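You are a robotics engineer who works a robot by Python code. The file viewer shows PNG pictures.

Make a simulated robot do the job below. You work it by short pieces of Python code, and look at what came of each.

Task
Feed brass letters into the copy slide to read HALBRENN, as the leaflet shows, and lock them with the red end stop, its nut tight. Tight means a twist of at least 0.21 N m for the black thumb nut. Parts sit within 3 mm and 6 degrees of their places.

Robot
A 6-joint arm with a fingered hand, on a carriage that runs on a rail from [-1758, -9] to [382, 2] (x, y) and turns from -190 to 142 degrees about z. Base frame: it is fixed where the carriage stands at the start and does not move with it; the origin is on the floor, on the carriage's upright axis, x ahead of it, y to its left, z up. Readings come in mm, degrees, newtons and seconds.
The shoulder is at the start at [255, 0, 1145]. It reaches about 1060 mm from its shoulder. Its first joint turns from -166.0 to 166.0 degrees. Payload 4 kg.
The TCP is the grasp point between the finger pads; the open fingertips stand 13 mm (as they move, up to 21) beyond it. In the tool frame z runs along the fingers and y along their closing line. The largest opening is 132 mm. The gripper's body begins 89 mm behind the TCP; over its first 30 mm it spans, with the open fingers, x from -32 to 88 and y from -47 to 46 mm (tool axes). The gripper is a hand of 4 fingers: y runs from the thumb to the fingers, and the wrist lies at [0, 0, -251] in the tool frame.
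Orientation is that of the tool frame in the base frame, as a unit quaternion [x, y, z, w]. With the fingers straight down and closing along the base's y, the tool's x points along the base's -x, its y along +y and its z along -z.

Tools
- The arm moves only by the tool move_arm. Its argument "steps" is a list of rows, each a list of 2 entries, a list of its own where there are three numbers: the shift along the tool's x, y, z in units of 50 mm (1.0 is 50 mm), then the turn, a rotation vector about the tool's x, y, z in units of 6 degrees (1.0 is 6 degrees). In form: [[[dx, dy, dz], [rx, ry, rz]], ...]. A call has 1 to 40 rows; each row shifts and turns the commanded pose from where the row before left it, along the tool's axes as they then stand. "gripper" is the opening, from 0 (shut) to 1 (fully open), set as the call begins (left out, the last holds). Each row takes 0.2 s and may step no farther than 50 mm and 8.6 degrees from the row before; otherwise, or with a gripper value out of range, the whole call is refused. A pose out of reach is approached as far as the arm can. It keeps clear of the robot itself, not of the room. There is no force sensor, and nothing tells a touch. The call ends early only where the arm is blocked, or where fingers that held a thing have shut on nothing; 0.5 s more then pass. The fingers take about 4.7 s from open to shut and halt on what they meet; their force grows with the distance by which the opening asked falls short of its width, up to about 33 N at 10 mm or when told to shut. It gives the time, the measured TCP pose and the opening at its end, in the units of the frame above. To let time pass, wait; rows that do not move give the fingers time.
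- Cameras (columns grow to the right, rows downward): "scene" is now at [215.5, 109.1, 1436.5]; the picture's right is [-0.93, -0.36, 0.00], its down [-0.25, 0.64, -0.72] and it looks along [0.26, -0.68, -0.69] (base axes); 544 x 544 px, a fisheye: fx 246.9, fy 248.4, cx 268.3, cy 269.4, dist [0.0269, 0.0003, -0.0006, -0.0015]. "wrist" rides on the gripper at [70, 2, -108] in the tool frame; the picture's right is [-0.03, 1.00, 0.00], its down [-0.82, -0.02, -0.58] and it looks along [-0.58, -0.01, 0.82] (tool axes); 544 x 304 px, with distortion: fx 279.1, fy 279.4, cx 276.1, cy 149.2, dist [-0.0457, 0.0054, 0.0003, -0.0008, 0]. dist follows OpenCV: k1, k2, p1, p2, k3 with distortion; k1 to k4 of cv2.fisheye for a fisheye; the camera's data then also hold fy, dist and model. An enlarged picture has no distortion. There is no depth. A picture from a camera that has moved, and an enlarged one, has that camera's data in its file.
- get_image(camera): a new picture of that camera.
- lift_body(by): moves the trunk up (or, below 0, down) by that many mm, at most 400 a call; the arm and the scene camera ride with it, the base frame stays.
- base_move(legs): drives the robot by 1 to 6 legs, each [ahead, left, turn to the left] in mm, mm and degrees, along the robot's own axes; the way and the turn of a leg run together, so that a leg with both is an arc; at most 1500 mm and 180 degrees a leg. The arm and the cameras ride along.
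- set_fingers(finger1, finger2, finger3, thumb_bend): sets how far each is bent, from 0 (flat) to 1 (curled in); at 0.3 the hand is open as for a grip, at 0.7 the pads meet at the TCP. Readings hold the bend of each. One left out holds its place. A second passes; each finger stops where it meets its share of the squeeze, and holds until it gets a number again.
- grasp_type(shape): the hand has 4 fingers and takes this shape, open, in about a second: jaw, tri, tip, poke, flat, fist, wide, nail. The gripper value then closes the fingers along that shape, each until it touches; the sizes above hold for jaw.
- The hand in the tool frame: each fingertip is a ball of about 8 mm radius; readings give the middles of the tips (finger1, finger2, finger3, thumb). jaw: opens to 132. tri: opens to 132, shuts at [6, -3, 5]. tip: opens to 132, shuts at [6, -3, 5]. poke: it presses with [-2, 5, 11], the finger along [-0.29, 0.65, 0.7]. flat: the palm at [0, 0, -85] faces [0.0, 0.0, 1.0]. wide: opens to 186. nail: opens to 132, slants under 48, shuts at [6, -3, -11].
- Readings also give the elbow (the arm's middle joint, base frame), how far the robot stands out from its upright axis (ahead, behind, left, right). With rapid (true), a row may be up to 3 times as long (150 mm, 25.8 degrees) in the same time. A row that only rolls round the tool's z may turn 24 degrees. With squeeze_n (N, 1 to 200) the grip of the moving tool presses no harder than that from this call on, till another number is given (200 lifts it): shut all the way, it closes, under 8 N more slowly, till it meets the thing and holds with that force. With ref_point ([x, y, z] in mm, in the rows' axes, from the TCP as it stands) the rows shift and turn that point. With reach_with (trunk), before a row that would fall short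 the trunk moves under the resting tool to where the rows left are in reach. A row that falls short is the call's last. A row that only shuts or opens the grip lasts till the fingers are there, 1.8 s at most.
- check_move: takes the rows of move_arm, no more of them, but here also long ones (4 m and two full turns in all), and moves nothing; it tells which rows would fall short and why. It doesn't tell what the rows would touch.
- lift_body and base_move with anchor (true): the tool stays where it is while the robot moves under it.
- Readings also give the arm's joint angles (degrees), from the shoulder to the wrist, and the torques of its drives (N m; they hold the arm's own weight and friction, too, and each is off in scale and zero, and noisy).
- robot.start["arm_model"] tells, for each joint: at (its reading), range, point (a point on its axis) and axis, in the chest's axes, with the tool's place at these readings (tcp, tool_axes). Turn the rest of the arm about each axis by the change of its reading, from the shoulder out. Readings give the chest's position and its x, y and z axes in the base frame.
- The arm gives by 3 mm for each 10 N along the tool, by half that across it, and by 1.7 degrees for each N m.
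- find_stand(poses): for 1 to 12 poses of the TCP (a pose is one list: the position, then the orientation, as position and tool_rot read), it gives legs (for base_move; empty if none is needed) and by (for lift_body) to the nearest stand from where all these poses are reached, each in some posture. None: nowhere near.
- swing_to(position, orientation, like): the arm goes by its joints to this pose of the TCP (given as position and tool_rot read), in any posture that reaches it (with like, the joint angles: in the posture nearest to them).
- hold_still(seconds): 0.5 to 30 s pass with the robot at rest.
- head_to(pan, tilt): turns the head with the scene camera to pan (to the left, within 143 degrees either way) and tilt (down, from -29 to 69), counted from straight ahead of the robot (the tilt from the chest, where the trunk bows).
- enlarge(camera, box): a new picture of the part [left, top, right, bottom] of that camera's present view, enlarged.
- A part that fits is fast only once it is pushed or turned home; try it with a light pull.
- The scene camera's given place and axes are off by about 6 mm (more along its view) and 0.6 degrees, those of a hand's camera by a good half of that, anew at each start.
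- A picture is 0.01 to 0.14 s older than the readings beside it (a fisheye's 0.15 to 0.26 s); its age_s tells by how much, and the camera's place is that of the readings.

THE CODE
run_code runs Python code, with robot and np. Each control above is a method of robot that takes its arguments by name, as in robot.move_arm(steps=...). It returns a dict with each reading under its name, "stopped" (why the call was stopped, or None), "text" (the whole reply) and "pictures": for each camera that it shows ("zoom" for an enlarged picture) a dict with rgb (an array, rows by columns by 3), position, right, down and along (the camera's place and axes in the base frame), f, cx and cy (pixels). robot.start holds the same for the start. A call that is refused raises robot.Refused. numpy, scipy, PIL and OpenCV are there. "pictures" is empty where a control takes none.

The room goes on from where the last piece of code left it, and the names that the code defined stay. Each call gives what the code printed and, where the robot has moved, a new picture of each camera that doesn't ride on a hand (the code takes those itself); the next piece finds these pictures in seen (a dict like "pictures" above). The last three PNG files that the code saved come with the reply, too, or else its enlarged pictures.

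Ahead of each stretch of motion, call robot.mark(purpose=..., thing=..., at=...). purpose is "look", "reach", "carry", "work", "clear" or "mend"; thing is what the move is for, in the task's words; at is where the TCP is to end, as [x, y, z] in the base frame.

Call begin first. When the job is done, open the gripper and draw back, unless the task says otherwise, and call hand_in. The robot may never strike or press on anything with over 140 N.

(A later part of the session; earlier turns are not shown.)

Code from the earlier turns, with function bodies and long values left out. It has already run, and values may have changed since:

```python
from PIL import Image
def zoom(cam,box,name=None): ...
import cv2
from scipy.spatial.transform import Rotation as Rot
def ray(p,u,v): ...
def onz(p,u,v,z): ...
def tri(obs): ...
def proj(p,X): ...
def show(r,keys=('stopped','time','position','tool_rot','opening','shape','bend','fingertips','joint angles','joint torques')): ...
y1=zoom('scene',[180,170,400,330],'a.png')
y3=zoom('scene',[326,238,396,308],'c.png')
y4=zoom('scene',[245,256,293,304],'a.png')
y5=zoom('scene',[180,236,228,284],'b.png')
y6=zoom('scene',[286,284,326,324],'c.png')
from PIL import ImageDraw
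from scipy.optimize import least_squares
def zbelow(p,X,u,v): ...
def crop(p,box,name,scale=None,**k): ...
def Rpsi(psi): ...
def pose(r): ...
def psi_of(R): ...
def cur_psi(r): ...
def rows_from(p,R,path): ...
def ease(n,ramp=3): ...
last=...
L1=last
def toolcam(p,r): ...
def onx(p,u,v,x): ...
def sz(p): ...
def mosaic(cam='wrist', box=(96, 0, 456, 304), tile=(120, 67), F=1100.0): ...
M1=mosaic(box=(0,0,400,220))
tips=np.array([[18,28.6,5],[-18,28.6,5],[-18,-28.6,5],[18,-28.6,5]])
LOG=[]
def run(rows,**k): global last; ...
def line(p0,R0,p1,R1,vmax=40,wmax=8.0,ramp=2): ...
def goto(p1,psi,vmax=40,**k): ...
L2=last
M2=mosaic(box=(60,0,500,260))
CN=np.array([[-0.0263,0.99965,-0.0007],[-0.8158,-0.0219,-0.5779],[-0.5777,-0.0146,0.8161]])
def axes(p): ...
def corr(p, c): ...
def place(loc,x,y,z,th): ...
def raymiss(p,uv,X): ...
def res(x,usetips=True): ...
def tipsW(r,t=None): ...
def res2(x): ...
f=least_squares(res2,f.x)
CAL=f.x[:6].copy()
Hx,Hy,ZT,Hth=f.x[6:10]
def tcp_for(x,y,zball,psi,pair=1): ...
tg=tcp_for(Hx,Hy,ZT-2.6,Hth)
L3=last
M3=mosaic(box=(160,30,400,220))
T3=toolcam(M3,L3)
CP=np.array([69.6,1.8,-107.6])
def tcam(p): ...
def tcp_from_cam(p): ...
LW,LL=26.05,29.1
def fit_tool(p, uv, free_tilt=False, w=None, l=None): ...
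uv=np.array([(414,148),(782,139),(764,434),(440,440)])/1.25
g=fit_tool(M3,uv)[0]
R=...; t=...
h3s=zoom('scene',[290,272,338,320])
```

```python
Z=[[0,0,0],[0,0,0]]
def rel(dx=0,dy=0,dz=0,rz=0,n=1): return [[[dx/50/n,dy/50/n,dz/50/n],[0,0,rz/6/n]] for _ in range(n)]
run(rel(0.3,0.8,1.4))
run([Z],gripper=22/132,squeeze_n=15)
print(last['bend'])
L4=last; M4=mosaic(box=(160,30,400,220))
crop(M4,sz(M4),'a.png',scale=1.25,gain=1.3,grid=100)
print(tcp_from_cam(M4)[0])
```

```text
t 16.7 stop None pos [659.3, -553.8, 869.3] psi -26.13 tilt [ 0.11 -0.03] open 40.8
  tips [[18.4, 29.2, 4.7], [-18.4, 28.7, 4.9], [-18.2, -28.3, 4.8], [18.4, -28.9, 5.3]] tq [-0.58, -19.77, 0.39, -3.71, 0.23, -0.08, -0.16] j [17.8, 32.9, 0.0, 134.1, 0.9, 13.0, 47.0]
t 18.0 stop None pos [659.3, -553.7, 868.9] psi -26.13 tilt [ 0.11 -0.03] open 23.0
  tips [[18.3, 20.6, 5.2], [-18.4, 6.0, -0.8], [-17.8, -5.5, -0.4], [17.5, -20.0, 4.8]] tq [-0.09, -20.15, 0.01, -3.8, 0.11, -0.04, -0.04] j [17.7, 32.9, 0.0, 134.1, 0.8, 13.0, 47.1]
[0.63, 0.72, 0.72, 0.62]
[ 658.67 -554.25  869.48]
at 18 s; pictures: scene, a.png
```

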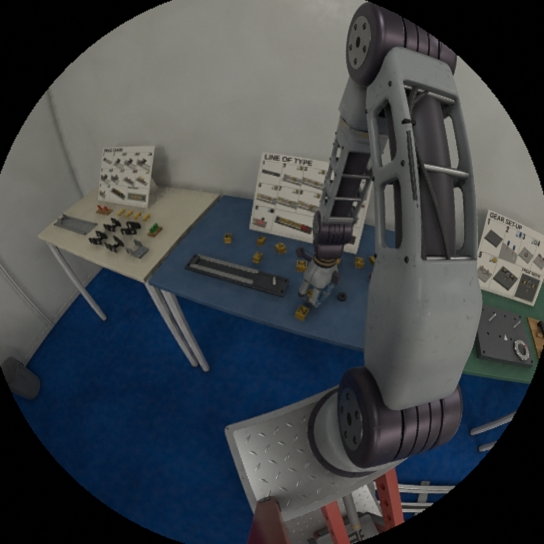

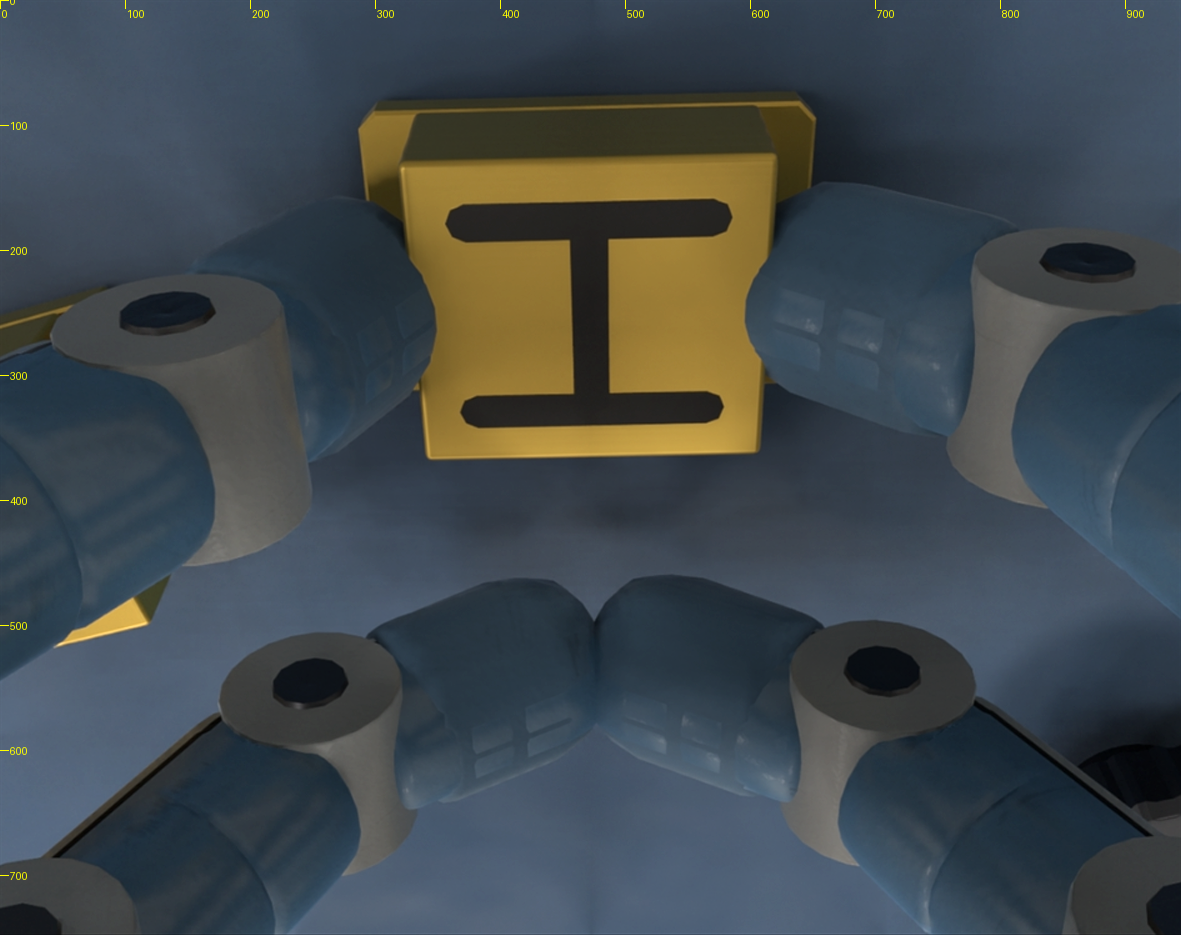

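```python
print(fit_tool(M4,np.array([(400,163),(777,153),(761,452),(427,460)])/1.25))
def fingers(**k):
    global last
    last=robot.set_fingers(**k); LOG.append((None,k,last))
    print('t',last['time'],'stop',last['stopped'],'pos',last['position'],'open',last['opening'],'bend',last['bend'],'\n  tips',last['fingertips'],'tq',last['joint torques'])
    return last
fingers(finger2=0.57,finger3=0.57)
M5=mosaic(box=(160,30,400,220))
crop(M5,sz(M5),'a.png',scale=1.25,gain=1.3,grid=100)
print(tcp_from_cam(M5)[0])
```

```text
(array([18.39,  0.08,  0.47,  0.03,  0.  , -0.  ]), 0.064)
t 19.1 stop None pos [659.3, -553.7, 869.0] open 26.3 bend [0.62, 0.59, 0.59, 0.62] 
  tips [[18.3, 20.6, 5.2], [-18.6, 26.0, 4.9], [-18.7, -25.7, 5.0], [18.1, -20.9, 5.2]] tq [-0.14, -20.16, 0.34, -3.54, 0.15, -0.07, -0.1]
[ 658.67 -554.28  869.67]
at 19 s; pictures: scene, a.png
```

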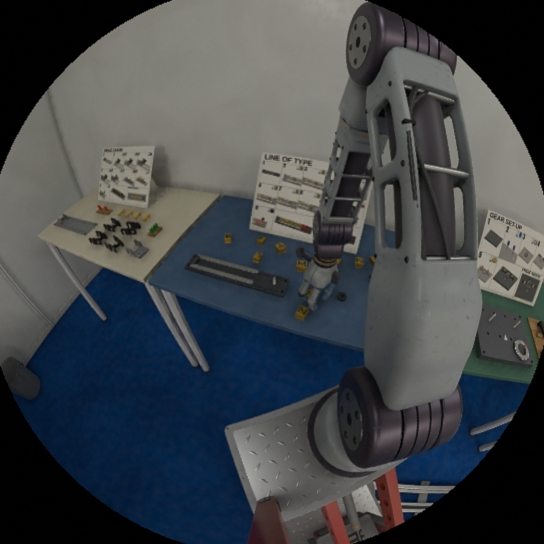

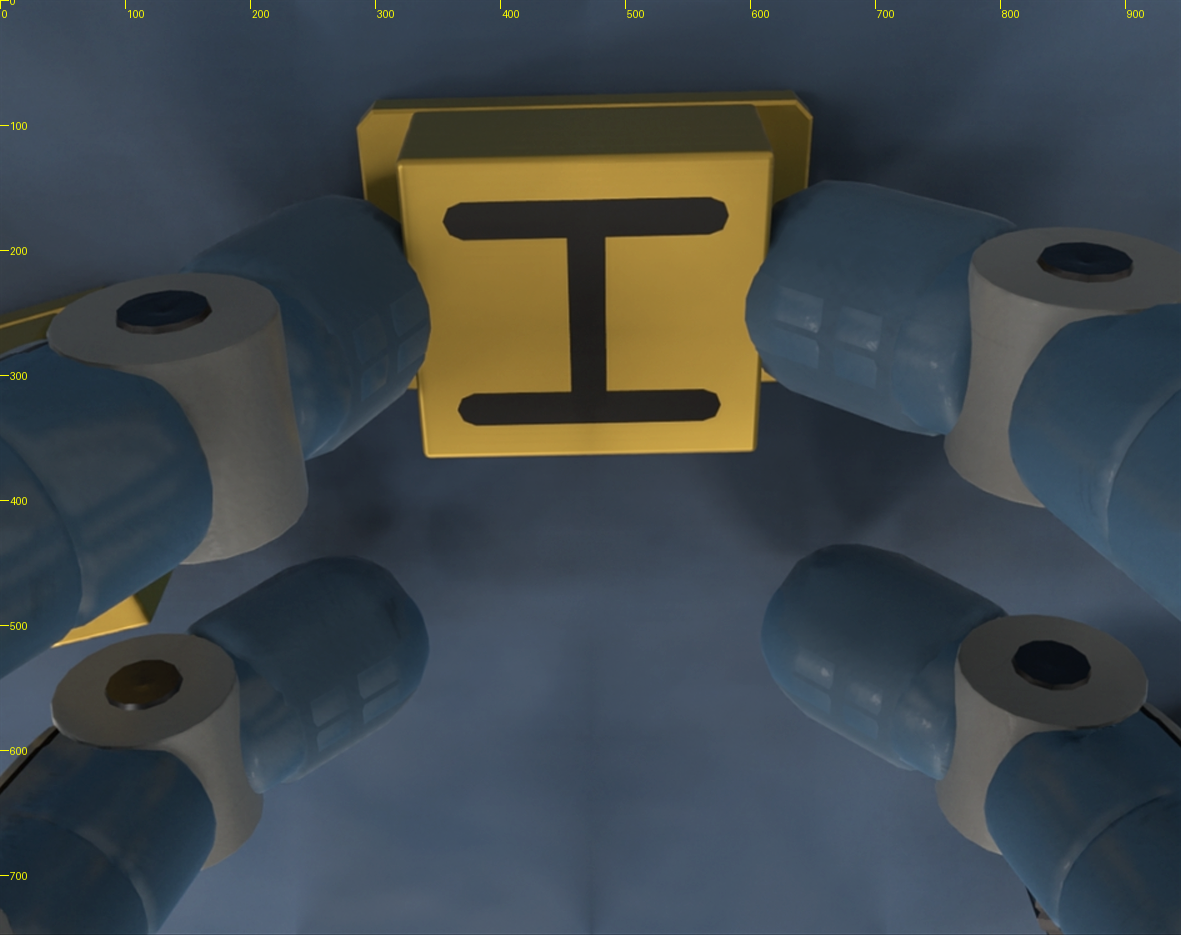

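```python
zf=861.3
C1=corr(M1,CAL)
for n,uv,z in [('plate BR',(565,137),zf),('screw',(578,237),zf+3),('wall out',(491,235),zf+3.3),('wall in',(525,272),zf+3.3),('rail out',(174,453),zf+5),('rail in',(225,497),zf+5),('rail in2',(226,518),zf+5)]:
    print(n,onz(C1,*uv,z))
print('scene')
def c4(u,v): return (100+u/3,170+v/3)
for n,uv,z in [('FR top',c4(860,696),zf),('BR top',c4(1019,277),zf),('stud base',c4(638,397),zf),('front wall end in',c4(736,546),zf+3.3),('front wall end out',c4(718,593),zf+3.3),('back wall end in',c4(843,287),zf+3.3),('back wall end out',c4(859,245),zf+3.3),('frail end out',c4(81,402),zf+5),('frail end in',c4(115,335),zf+5),('frail in',c4(97,312),zf+5),('brail out',c4(253,69),zf+5),('brail end in',c4(221,133),zf+5),('brail in',c4(185,143),zf+5)]:
    print(n,onz(y4,*uv,z))
for n,uv,z in [('FL',(101,340),zf),('BL',(191,223),zf),('blk1',(243,244),zf+10),('blk2',(191,310),zf+10),('frail',(150,325),zf+5),('brail',(227,229),zf+5)]:
    print(n,onz(y5,*uv,z))
print(tri([(C1,565,137),(y4,*c4(1019,277))]),tri([(C1,174,453),(y4,*c4(253,69))]),tri([(C1,491,235),(y4,*c4(859,245))]))
```

```text
plate BR [ 752.17 -604.4   861.3 ]
screw [ 760.46 -591.19  864.3 ]
wall out [ 773.05 -598.65  864.6 ]
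wall in [ 772.73 -591.13  864.6 ]
rail out [ 856.26 -597.91  866.3 ]
rail in [ 856.27 -586.82  866.3 ]
rail in2 [ 860.31 -583.56  866.3 ]
scene
FR top [ 752.92 -534.94  861.3 ]
BR top [ 753.55 -605.32  861.3 ]
stud base [ 792.51 -570.45  861.3 ]
front wall end in [ 773.05 -549.25  864.6 ]
front wall end out [ 772.85 -541.64  864.6 ]
back wall end in [ 773.23 -593.46  864.6 ]
back wall end out [ 773.42 -600.91  864.6 ]
frail end out [ 855.36 -542.87  866.3 ]
frail end in [ 855.51 -554.4   866.3 ]
frail in [ 859.04 -557.19  866.3 ]
brail out [ 855.78 -602.71  866.3 ]
brail end in [ 855.56 -590.77  866.3 ]
brail in [ 859.26 -587.61  866.3 ]
FL [1098.5  -534.58  861.3 ]
BL [1101.67 -606.07  861.3 ]
blk1 [1066.98 -593.22  871.3 ]
blk2 [1066.51 -552.98  871.3 ]
frail [1081.   -544.32  866.3 ]
brail [1081.69 -603.39  866.3 ]
(array([ 752.84, -604.63,  861.51]), [0.7, 0.7]) (array([ 853.57, -598.41,  870.  ]), [1.0, 1.0]) (array([ 772.51, -598.86,  866.43]), [0.5, 0.5])
at 19 s; pictures: none, as the robot has not moved
```

```python
def compose(p,R,rows):
    for d,w in rows:
        p=p+R.apply(np.array(d)*50); R=R*Rot.from_rotvec(np.radians(np.array(w)*6))
    return p,R
def cmd_est(n=12,verbose=False):
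    # best estimate of the present commanded pose from the last n readings and the rows in between
    L=LOG[-n:]
    for i in range(len(L)-1,-1,-1):
        if L[i][2]['stopped']: L=L[i:];break
    def r_(x):
        p,R=pose(L[0][2]); p=p+x[:3]; R=Rot.from_rotvec(np.radians(x[3:]))*R; out=[]
        for i,(rows,k,r) in enumerate(L):
            if i and rows: p,R=compose(p,R,rows)
            q,Q=pose(r); out+=list((q-p)/0.7)+list(np.degrees((Q*R.inv()).as_rotvec())/0.12)
        return np.array(out),p,R
    g=least_squares(lambda x:r_(x)[0],np.zeros(6)); o,p,R=r_(g.x)
    if verbose: print(o.reshape(-1,6)*[.7,.7,.7,.12,.12,.12])
    return p,R
p,R=cmd_est(verbose=True);print(p,psi_of(R),np.degrees(R.as_matrix()[:2,2]))
def smooth(p0,R0,psi0,wps,rad=20,vmax=38,wmax=8.2,acc=9,v0=7,v1=5):
    # wps: list of (x,y,z,psi); corners are rounded, speed is ramped
    P=[np.r_[p0,psi0]]+[np.array(w,float) for w in wps]; Wt=np.array([1,1,1,0.5])
    D=[P[0]]
    for i in range(1,len(P)-1):
        a,b,c=P[i-1],P[i],P[i+1]; la=np.linalg.norm((a-b)*Wt);lc=np.linalg.norm((c-b)*Wt)
        r=rad[i-1] if hasattr(rad,'__len__') else rad
        A=b+(a-b)*min(r/la,0.5);C=b+(c-b)*min(r/lc,0.5)
        D+=[D[-1]+(A-D[-1])*t for t in np.linspace(0,1,200)[1:]]
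        D+=[(1-t)**2*A+2*t*(1-t)*b+t*t*C for t in np.linspace(0,1,40)[1:]]
    D+=[D[-1]+(P[-1]-D[-1])*t for t in np.linspace(0,1,200)[1:]]
    D=np.array(D); d=np.diff(D,axis=0)
    ds=np.maximum(np.linalg.norm(d[:,:3],axis=1),np.abs(d[:,3])*vmax/wmax)+1e-9; s=np.r_[0,np.cumsum(ds)]
    v=np.minimum(vmax,np.minimum(np.sqrt((v0/2)**2+2*acc*s),np.sqrt((v1/2)**2+2*acc*0.7*(s[-1]-s))))
    t=np.r_[0,np.cumsum(ds/((v[1:]+v[:-1])/2))]; n=int(np.ceil(t[-1])); tt=np.linspace(0,t[-1],n+1)[1:]
    Q=np.stack([np.interp(tt,t,D[:,k]) for k in range(4)],1)
    return [(q[:3],Rpsi(q[3])) for q in Q]
def fly(wps,rad=20,vmax=38,check=True,**k):
    p,R=cmd_est(); ps=psi_of(R); ps+=360*round((cur_psi(last)-ps)/360)
    rows=rows_from(p,R,smooth(p,R,ps,wps,rad=rad,vmax=vmax))
    assert len(rows)<=40,len(rows)
    if check:
        t=robot.check_move(steps=rows)['text']
        assert t.startswith('every row'),t
    return run(rows,**k)
robot.mark(purpose='carry',thing='brass letter H',at=[812,-570.5,877.5])
fly([(p[0],p[1],920,-26.1),(812,-570.5,920,0),(812,-570.5,890,0)],rad=[22,12])
L6=last; M6=mosaic(box=(120,0,440,260))
crop(M6,sz(M6),'a.png',scale=1,gain=1.4,grid=100)
s6=zoom('scene',[240,250,294,304]); crop(s6,sz(s6),'b.png',scale=1.8,gain=1.7)
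print(tcp_from_cam(M6)[0],cmd_est()[0])
```

```text
[[ 0.95 -0.36  0.36 -0.    0.09 -0.01]
 [-0.37 -0.52  0.61  0.08 -0.05  0.  ]
 [-0.19  0.23 -0.09 -0.03 -0.02  0.  ]
 [-0.19  0.33 -0.49 -0.03 -0.02  0.  ]
 [-0.19  0.33 -0.39 -0.03 -0.02  0.  ]]
[ 659.49 -554.03  869.39] -26.12852463820183 [0.09 0.  ]
t 21.6 stop None pos [812.2, -570.8, 892.9] psi -0.23 tilt [ 0.23 -0.  ] open 26.3
  tips [[18.3, 20.6, 5.2], [-18.6, 26.0, 4.9], [-18.7, -25.7, 5.0], [18.1, -20.9, 5.2]] tq [0.17, -23.55, 0.26, -5.05, 0.27, -0.11, -0.14] j [1.2, 35.6, 0.0, 118.8, 0.5, 25.5, 38.0]
[ 812.03 -569.15  892.76] [ 812.01 -570.64  890.63]
at 22 s; pictures: scene, a.png, b.png
```

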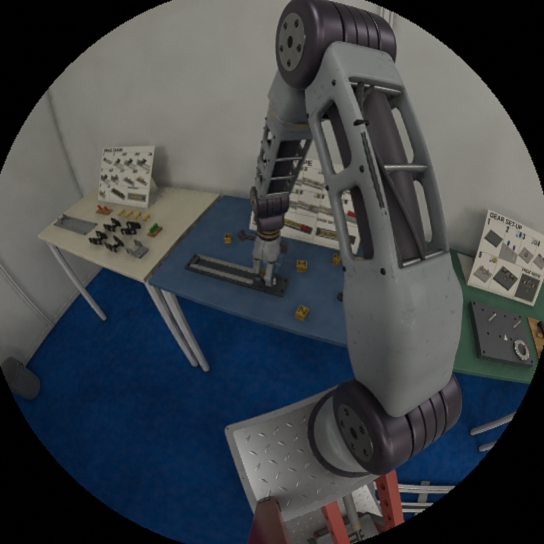

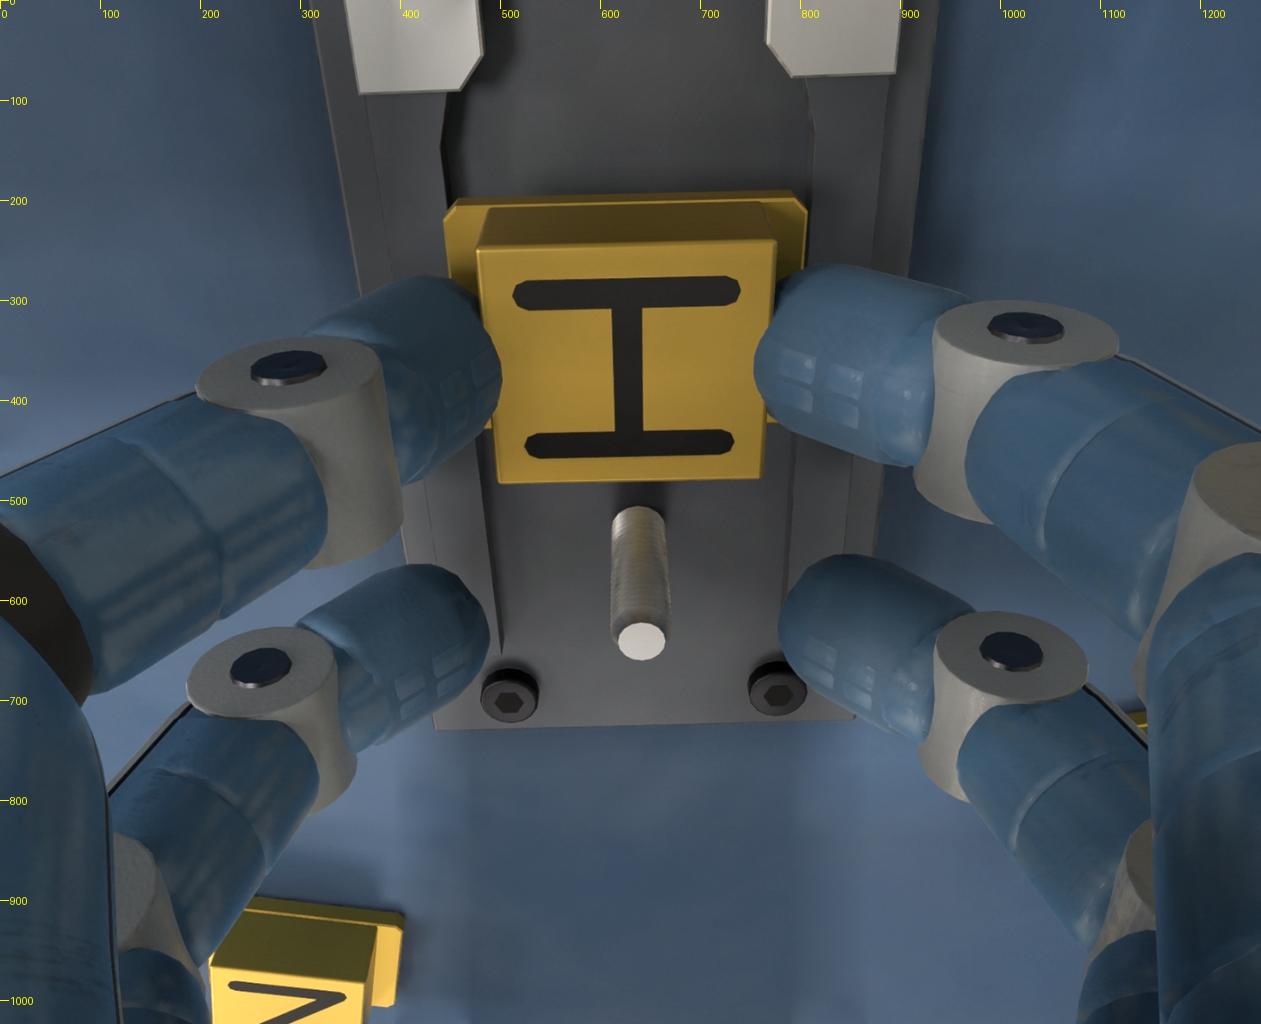

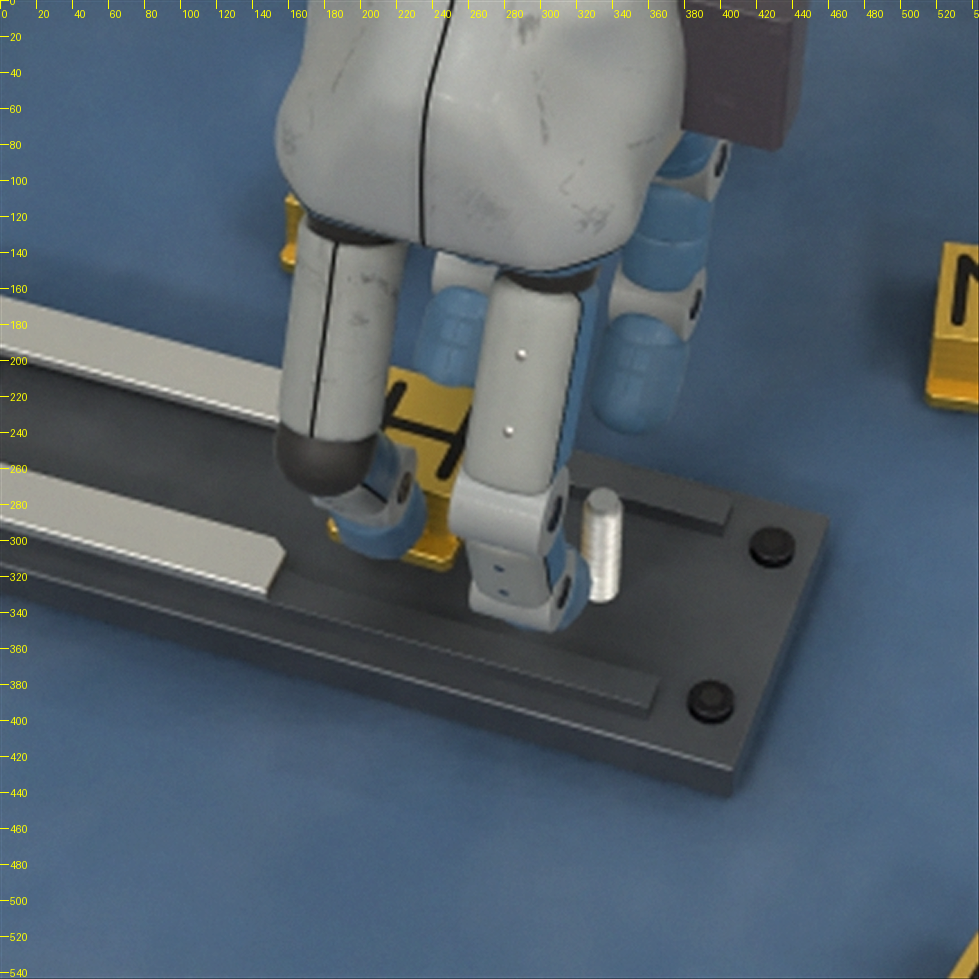

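```python
uvH=np.array([(476,248),(777,239),(763,478),(499,484)],float)
print(fit_tool(M6,uvH),fit_tool(M6,uvH,True))
T6=tcam(M6)
feat={'ro_f':(359,94),'ri_f':(460,91),'rc_f':(483,54),'rc_b':(766,43),'ri_b':(792,77),'ro_b':(895,73),'pl_f':(436,730),'pl_b':(855,718),'sc_f':(509,702),'sc_b':(778,695),'stud':(641.5,641),'w_f':(440,147),'w_b':(815,133)}
hz={'ro':5,'ri':5,'rc':5,'pl':0,'sc':3,'st':27,'w_':3.3}
for zt_ in (29,31,33):
    print(zt_); 
    for k,uv in feat.items(): print('  ',k,onz(T6,*uv,zt_-hz[k[:2]]))
print(onz(y4,*c4(824,578),zf+3),onz(y4,*c4(926,320),zf+3))
C6=corr(M6,CAL)
for k,b in [('ro_f',(81,402)),('ro_b',(253,69)),('pl_f',(860,696)),('pl_b',(1019,277)),('sc_f',(824,578)),('sc_b',(926,320)),('stud',(644,247))]:
    print(k,tri([(C6,*feat[k]),(y4,*c4(*b))]))
print(last['text'])
```

```text
(array([18.26, -0.11,  1.18,  0.  ,  0.  , -0.  ]), 0.053) (array([18.15, -0.1 ,  1.48,  0.04,  0.15, -0.94]), 0.026)
29
   ro_f [ 41.07 -28.66  24.  ]
   ri_f [ 41.08 -17.67  24.  ]
   rc_f [ 44.66 -14.83  24.  ]
   rc_b [44.92 15.23 24.  ]
   ri_b [41.52 18.2  24.  ]
   ro_b [41.62 29.25 24.  ]
   pl_f [-56.24 -32.65  29.  ]
   pl_b [-55.53  35.46  29.  ]
   sc_f [-47.96 -19.81  26.  ]
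   sc_b [-47.69  22.18  26.  ]
   stud [-17.76   0.79   2.  ]
   w_f [ 34.97 -20.79  25.7 ]
   w_b [35.34 21.41 25.7 ]
31
   ro_f [ 40.69 -29.1   26.  ]
   ri_f [ 40.7  -17.94  26.  ]
   rc_f [ 44.34 -15.06  26.  ]
   rc_b [44.6  15.47 26.  ]
   ri_b [41.15 18.49 26.  ]
   ro_b [41.26 29.71 26.  ]
   pl_f [-58.06 -33.14  31.  ]
   pl_b [-57.33  36.    31.  ]
   sc_f [-49.69 -20.11  28.  ]
   sc_b [-49.42  22.53  28.  ]
   stud [-19.32   0.81   4.  ]
   w_f [ 34.5 -21.1  27.7]
   w_b [34.88 21.75 27.7 ]
33
   ro_f [ 40.32 -29.54  28.  ]
   ri_f [ 40.33 -18.21  28.  ]
   rc_f [ 44.02 -15.28  28.  ]
   rc_b [44.29 15.72 28.  ]
   ri_b [40.78 18.78 28.  ]
   ro_b [40.89 30.17 28.  ]
   pl_f [-59.88 -33.62  33.  ]
   pl_b [-59.14  36.54  33.  ]
   sc_f [-51.43 -20.4   30.  ]
   sc_b [-51.15  22.88  30.  ]
   stud [-20.88   0.83   6.  ]
   w_f [ 34.04 -21.41  29.7 ]
   w_b [34.42 22.08 29.7 ]
[ 761.65 -548.29  864.3 ] [ 761.92 -591.89  864.3 ]
ro_f (array([ 853.72, -540.45,  869.7 ]), [0.4, 0.4])
ro_b (array([ 853.98, -597.91,  871.51]), [0.2, 0.2])
pl_f (array([ 753.04, -535.52,  860.56]), [0.0, 0.0])
pl_b (array([ 753.75, -605.41,  860.77]), [0.3, 0.3])
sc_f (array([ 761.72, -548.71,  863.84]), [0.1, 0.1])
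sc_b (array([ 762.04, -591.77,  864.14]), [0.2, 0.2])
stud (array([ 792.47, -570.19,  888.86]), [0.4, 0.4])
time: 21.6
position: [812.2, -570.8, 892.9]
tool_rot: [1.0, -0.002, 0.002, 0.0]
opening: 26.3
shape: fingers
bend: [0.62, 0.59, 0.59, 0.62]
fingertips: [[18.3, 20.6, 5.2], [-18.6, 26.0, 4.9], [-18.7, -25.7, 5.0], [18.1, -20.9, 5.2]]
joint angles: [1.2, 35.6, 0.0, 118.8, 0.5, 25.5, 38.0]
joint torques: [0.17, -23.55, 0.26, -5.05, 0.27, -0.11, -0.14]
elbow: [689.4, -412.5, 1465.4]
joints allow a turn about the tool's z of: [130.0, -210.0]
trunk travel left (down, up): [-460.0, 168.0]
robot x, y, heading: [351.3, -1.1, -50.5]
stands out: [803.0, 1580.0, 284.0, 1897.0]
chest position: [515.2, -195.9, 1143.6]
chest axes: [[0.6355, -0.7721, -0.0001], [0.7721, 0.6355, 0.0], [0.0, -0.0001, 1.0]]
head pan, tilt: [-20.0, 45.9]
at 22 s; pictures: none, as the robot has not moved
```

```python
crop(M1,[120,380,320,560],'a.png',scale=5,gain=2.2)
crop(M1,[450,100,650,300],'b.png',scale=5,gain=2.4)
crop(y4,[90,180,220,330],'c.png',scale=7,gain=2.3,grid=10)
```

```text
at 22 s; pictures: a.png, b.png, c.png
```

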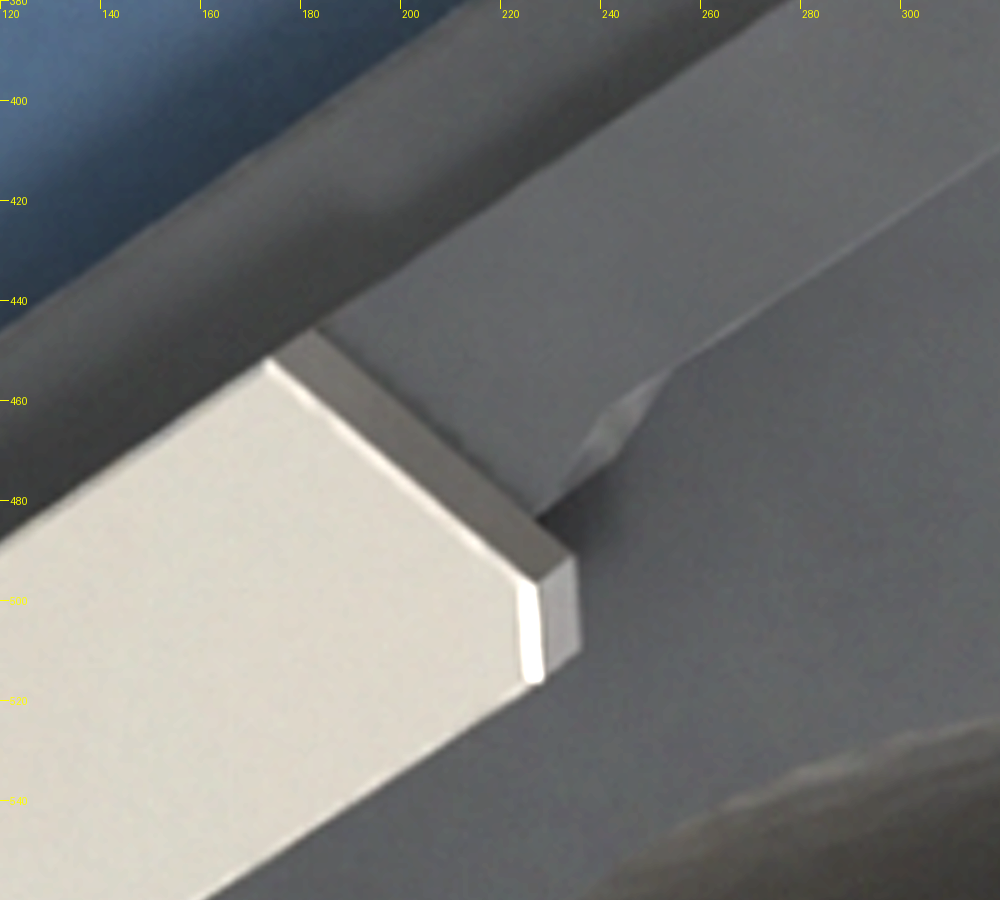

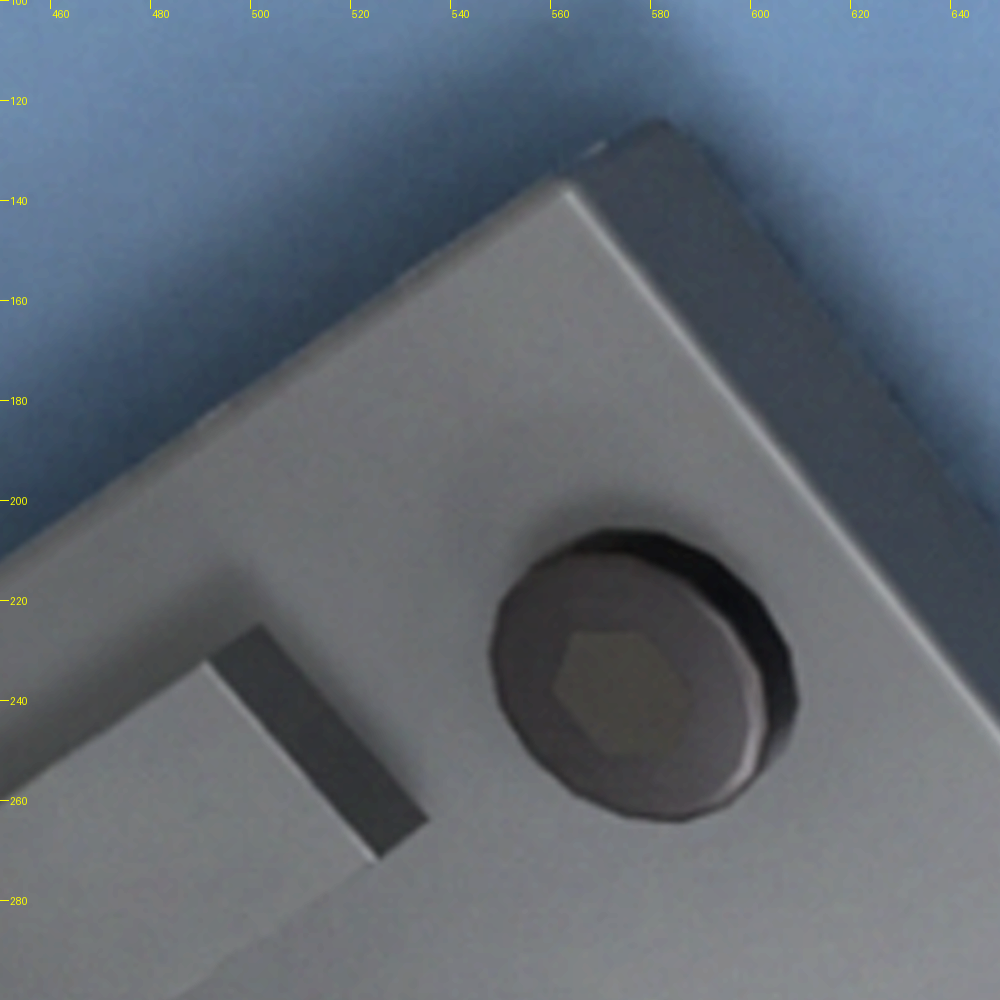

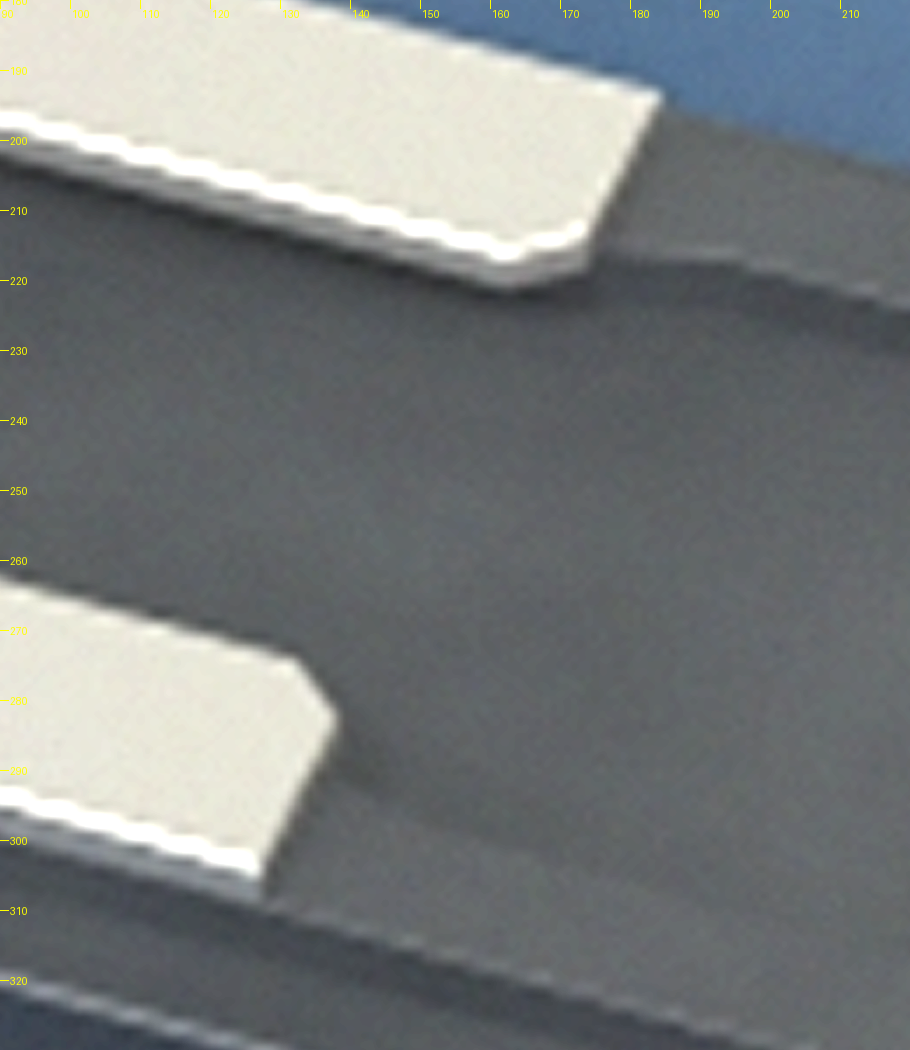

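```python
def vheight(p,top,bot,ztop):
    X=onz(p,*top,ztop)
    g=least_squares(lambda h:proj(p,X-[0,0,h[0]])[0]-bot,[3.]);return round(float(g.x[0]),2)
print('rail',vheight(C1,(120+538/5,380+582/5),(120+576/5,380+553/5),868),vheight(C1,(120+268/5,380+358/5),(120+314/5,380+326/5),868))
print('wall',vheight(C1,(450+379/5,100+860/5),(450+431/5,100+819/5),865),vheight(C1,(450+206/5,100+659/5),(450+259/5,100+622/5),865))
print('plate',vheight(C1,(450+562/5,100+180/5),(450+666/5,100+113/5),861))
print('letter body',vheight(corr(M3,CAL),np.array((598,143))/1.25,np.array((596,99))/1.25,868.2),'flange',vheight(corr(M3,CAL),np.array((596,94))/1.25,np.array((596,86))/1.25,855.5))
print('scene letter',vheight(y6,(305.5,233),(301.25,255),868.3),vheight(y6,(292.5,262),(291.7,267.7),856))
```

```text
rail 2.26 2.56
wall 4.33 4.12
plate 9.32
letter body 12.25 flange 2.52
scene letter 12.64 3.27
at 22 s; pictures: none, as the robot has not moved
```

```python
run(rel(0,0.85,5,-0.55)+rel(0,0,5.5)+rel(0,0,3.7)+rel(0,0,2))
L7=last; M7=mosaic(box=(120,0,440,260))
crop(M7,sz(M7),'a.png',scale=1,gain=1.4,grid=100)
s7=zoom('scene',[248,262,288,302]); crop(s7,sz(s7),'b.png',scale=1.8,gain=1.9)
print(tcp_from_cam(M7)[0])
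```

```text
t 22.7 stop None pos [812.5, -572.3, 878.3] psi 0.69 tilt [ 0.34 -0.11] open 26.0
  tips [[17.7, 19.9, 5.3], [-18.6, 26.0, 4.9], [-18.7, -25.7, 5.0], [18.0, -19.8, 4.5]] tq [0.2, -19.26, 0.47, -4.52, 0.26, -0.24, -0.09] j [1.3, 37.4, 0.0, 118.6, 0.7, 23.8, 36.9]
[ 811.74 -570.93  878.02]
at 23 s; pictures: scene, a.png, b.png
```

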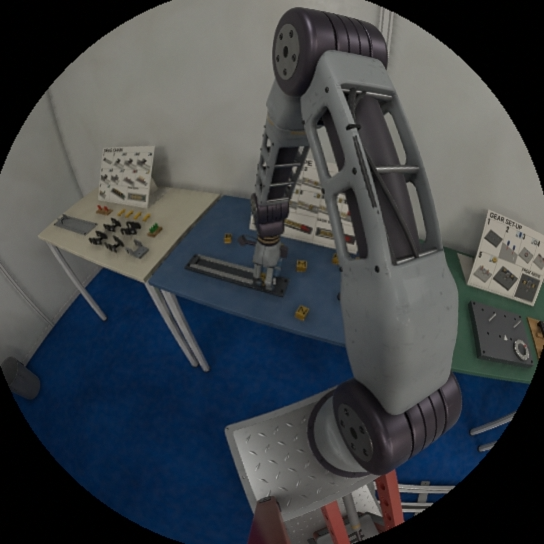

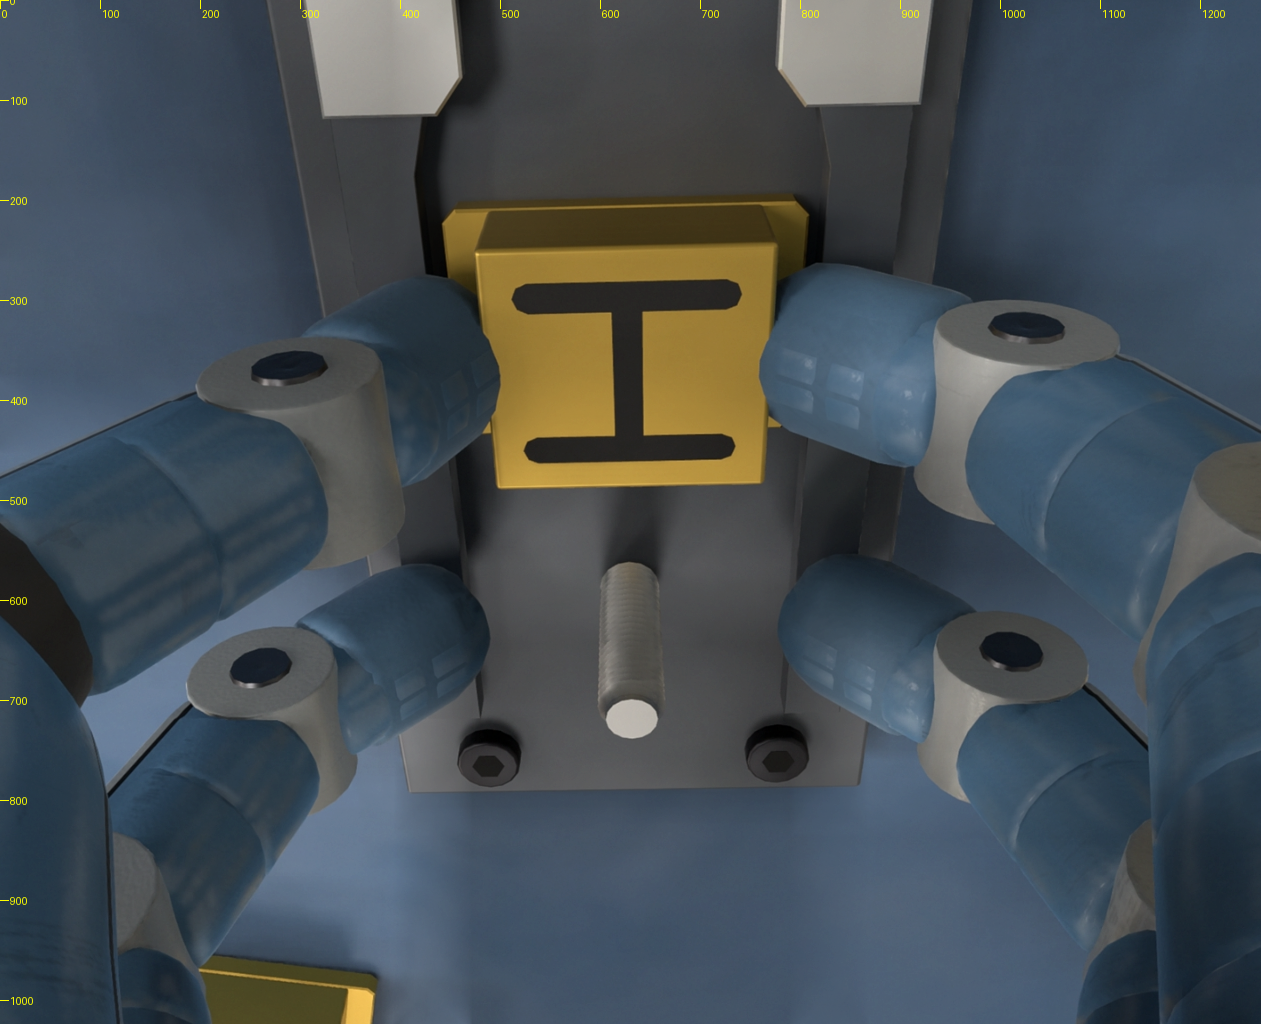

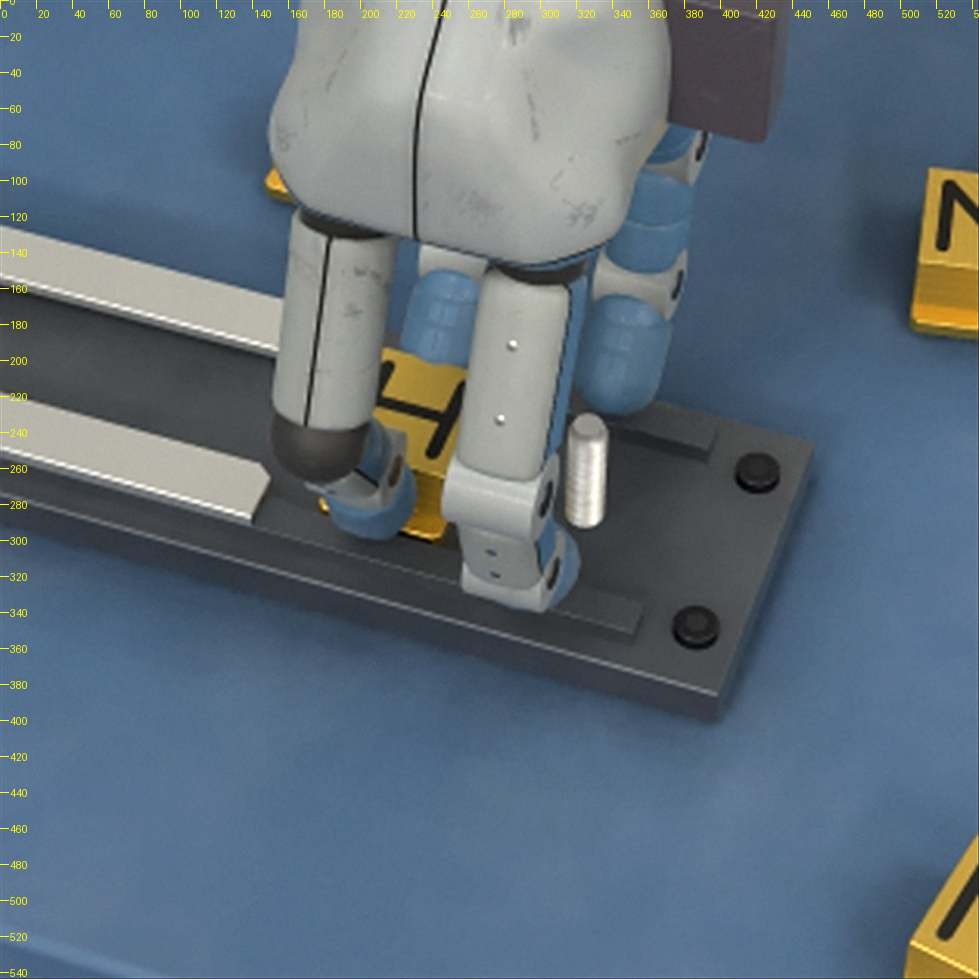

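```python
uvH=np.array([(475,251),(778,242),(764,483),(498,489)],float)
print(fit_tool(M7,uvH),fit_tool(M7,uvH,True))
feat7={'ro_f':(323,118),'ri_f':(436,116),'rc_f':(462,76),'rc_b':(777,68),'ri_b':(805,107),'ro_b':(920,104),'pl_f':(410,793),'pl_b':(860,786),'sc_f':(488,766),'sc_b':(778,761),'stud':(632,719),'w_f':(414,177),'w_b':(831,166)}
hz={'ro':6.7,'ri':6.7,'rc':6.7,'pl':0,'sc':3,'st':28,'w_':4.2}
T7=tcam(M7)
for zt_ in (16,17.5):
    print(zt_); 
    for k,uv in feat7.items(): print('  ',k,onz(T7,*uv,zt_-hz[k[:2]]),onz(T6,*feat[k],zt_+14.7-hz[k[:2]]))
```

```text
(array([18.31, -0.12,  0.04,  0.01,  0.  , -0.  ]), 0.073) (array([18.14, -0.11,  0.5 ,  0.05,  0.16, -1.42]), 0.026)
16
   ro_f [ 41.76 -29.27   9.3 ] [ 41.07 -28.66  24.  ]
   ri_f [ 41.65 -18.27   9.3 ] [ 41.08 -17.67  24.  ]
   rc_f [ 45.15 -15.37   9.3 ] [ 44.66 -14.83  24.  ]
   rc_b [45.05 14.6   9.3 ] [44.92 15.23 24.  ]
   ri_b [41.51 17.51  9.3 ] [41.52 18.2  24.  ]
   ro_b [41.49 28.6   9.3 ] [41.62 29.25 24.  ]
   pl_f [-57.32 -35.09  16.  ] [-57.79 -33.06  30.7 ]
   pl_b [-57.75  34.11  16.  ] [-57.06  35.92  30.7 ]
   sc_f [-49.02 -21.99  13.  ] [-49.43 -20.06  27.7 ]
   sc_b [-49.2   20.68  13.  ] [-49.16  22.48  27.7 ]
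   stud [-17.91  -0.58 -12.  ] [-18.31   0.79   2.7 ]
   w_f [ 35.34 -21.62  11.8 ] [ 34.78 -20.91  26.5 ]
   w_b [35.29 20.96 11.8 ] [35.16 21.55 26.5 ]
17.5
   ro_f [ 41.45 -29.65  10.8 ] [ 40.78 -28.99  25.5 ]
   ri_f [ 41.34 -18.51  10.8 ] [ 40.79 -17.88  25.5 ]
   rc_f [ 44.89 -15.57  10.8 ] [ 44.42 -15.    25.5 ]
   rc_b [44.79 14.79 10.8 ] [44.68 15.41 25.5 ]
   ri_b [41.2  17.74 10.8 ] [41.24 18.42 25.5 ]
   ro_b [41.17 28.98 10.8 ] [41.35 29.59 25.5 ]
   pl_f [-58.85 -35.52  17.5 ] [-59.15 -33.42  32.2 ]
   pl_b [-59.28  34.54  17.5 ] [-58.42  36.32  32.2 ]
   sc_f [-50.47 -22.27  14.5 ] [-50.73 -20.29  29.2 ]
   sc_b [-50.66  20.95  14.5 ] [-50.45  22.74  29.2 ]
   stud [-19.26  -0.58 -10.5 ] [-19.48   0.81   4.2 ]
   w_f [ 34.96 -21.89  13.3 ] [ 34.43 -21.15  28.  ]
   w_b [34.91 21.23 13.3 ] [34.81 21.8  28.  ]
at 23 s; pictures: none, as the robot has not moved
```

```python
robot.mark(purpose='work',thing='brass letter H',at=[830,-571,878.5])
run(rel(3,-0.1,-1.0)+rel(6,0,0)+rel(5.5)+rel(3))
L8=last; M8=mosaic(box=(120,0,440,200))
crop(M8,sz(M8),'a.png',scale=1,gain=1.4,grid=100)
print(tcp_from_cam(M8)[0])
```

```text
t 23.9 stop None pos [828.2, -570.5, 879.5] psi 0.57 tilt [0.23 0.  ] open 25.9
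  tips [[17.8, 20.7, 4.8], [-18.3, 32.7, 5.0], [-17.8, -31.9, 5.1], [18.0, -19.8, 4.5]] tq [-0.57, -21.49, 0.2, -6.14, 0.28, -0.6, 0.03] j [-0.3, 38.2, 0.0, 116.7, 0.7, 25.0, 38.6]
[ 829.   -569.8   877.88]
at 24 s; pictures: scene, a.png
```

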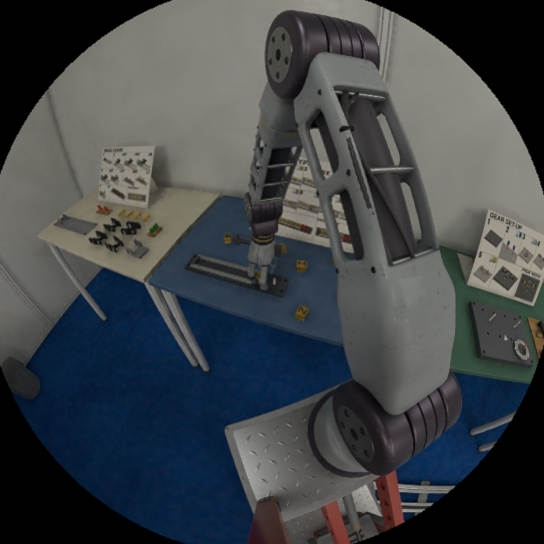

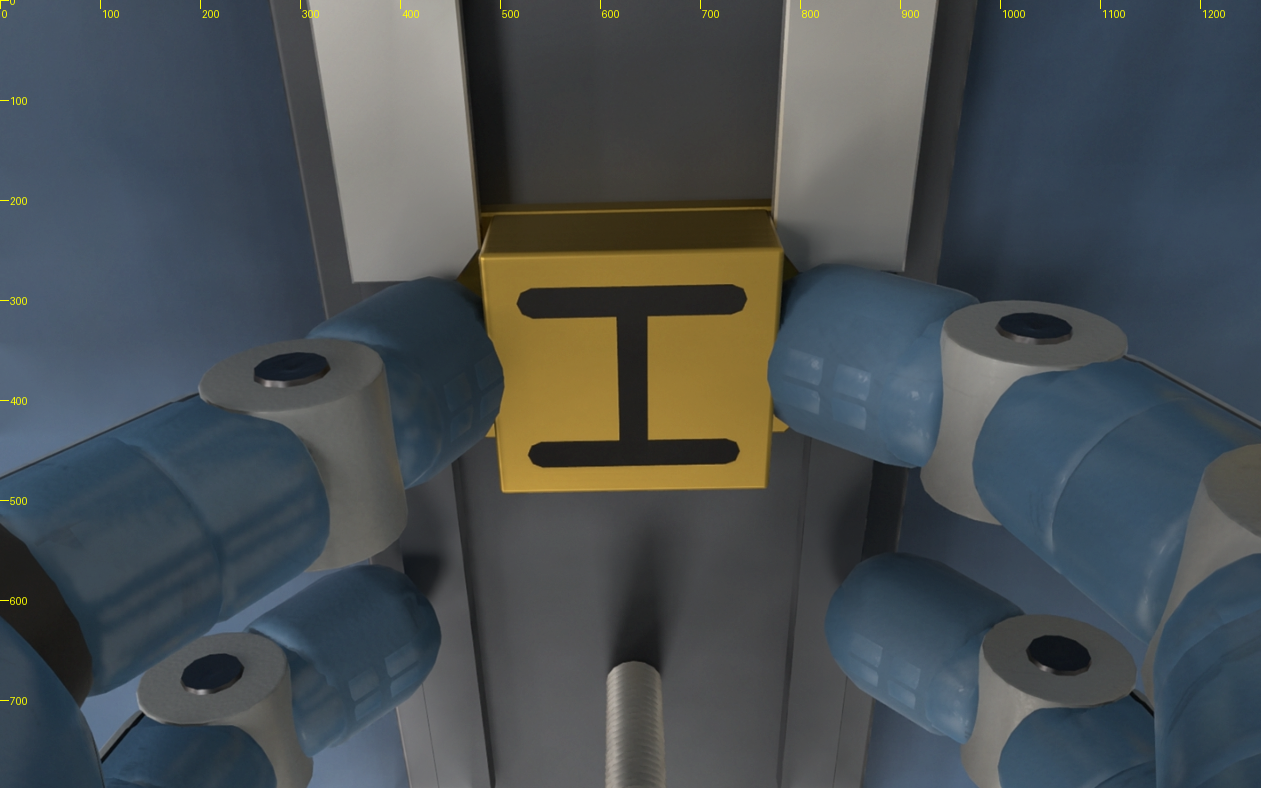

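```python
def ortho(p,cx,cy,z,half=30,s=6.):
    n=int(2*half*s); g=(np.arange(n)-n/2)/s
    X,Y=np.meshgrid(cx-g,cy+g)
    uv=proj(p,np.c_[X.ravel(),Y.ravel(),np.full(X.size,z)]).astype(np.float32)
    return cv2.remap(p['rgb'],uv[:,0].reshape(n,n),uv[:,1].reshape(n,n),cv2.INTER_CUBIC)
ZT=868.2
guess={'A':(y1,236,274),'L':(y4,179,71),'B':(y5,480,80),'R':(y3,77,161),'E':(y3,358,174),'N2':(y3,243,184),'N1':(y6,238,324),'F':(y1,195,258)}
tiles=[];G={}
for k,(p,u,v) in guess.items():
    c=onz(p,u,v,ZT);G[k]=c;print(k,c)
    I=Image.fromarray(np.clip(ortho(p,c[0],c[1],ZT)*1.7,0,255).astype(np.uint8));d=ImageDraw.Draw(I);d.text((5,5),k);d.line([(175,180),(185,180)],fill='cyan');d.line([(180,175),(180,185)],fill='cyan');tiles.append(np.array(I))
Image.fromarray(np.vstack([np.hstack(tiles[:4]),np.hstack(tiles[4:])])).save('a.png')
```

```text
A [ 825.68 -733.15  868.2 ]
L [ 881.98 -664.98  868.2 ]
B [1025.36 -725.11  868.2 ]
R [ 624.76 -749.65  868.2 ]
E [ 490.9  -786.75  868.2 ]
N2 [ 544.54 -760.19  868.2 ]
N1 [ 685.05 -497.89  868.2 ]
F [ 902.01 -749.19  868.2 ]
at 24 s; pictures: a.png
```

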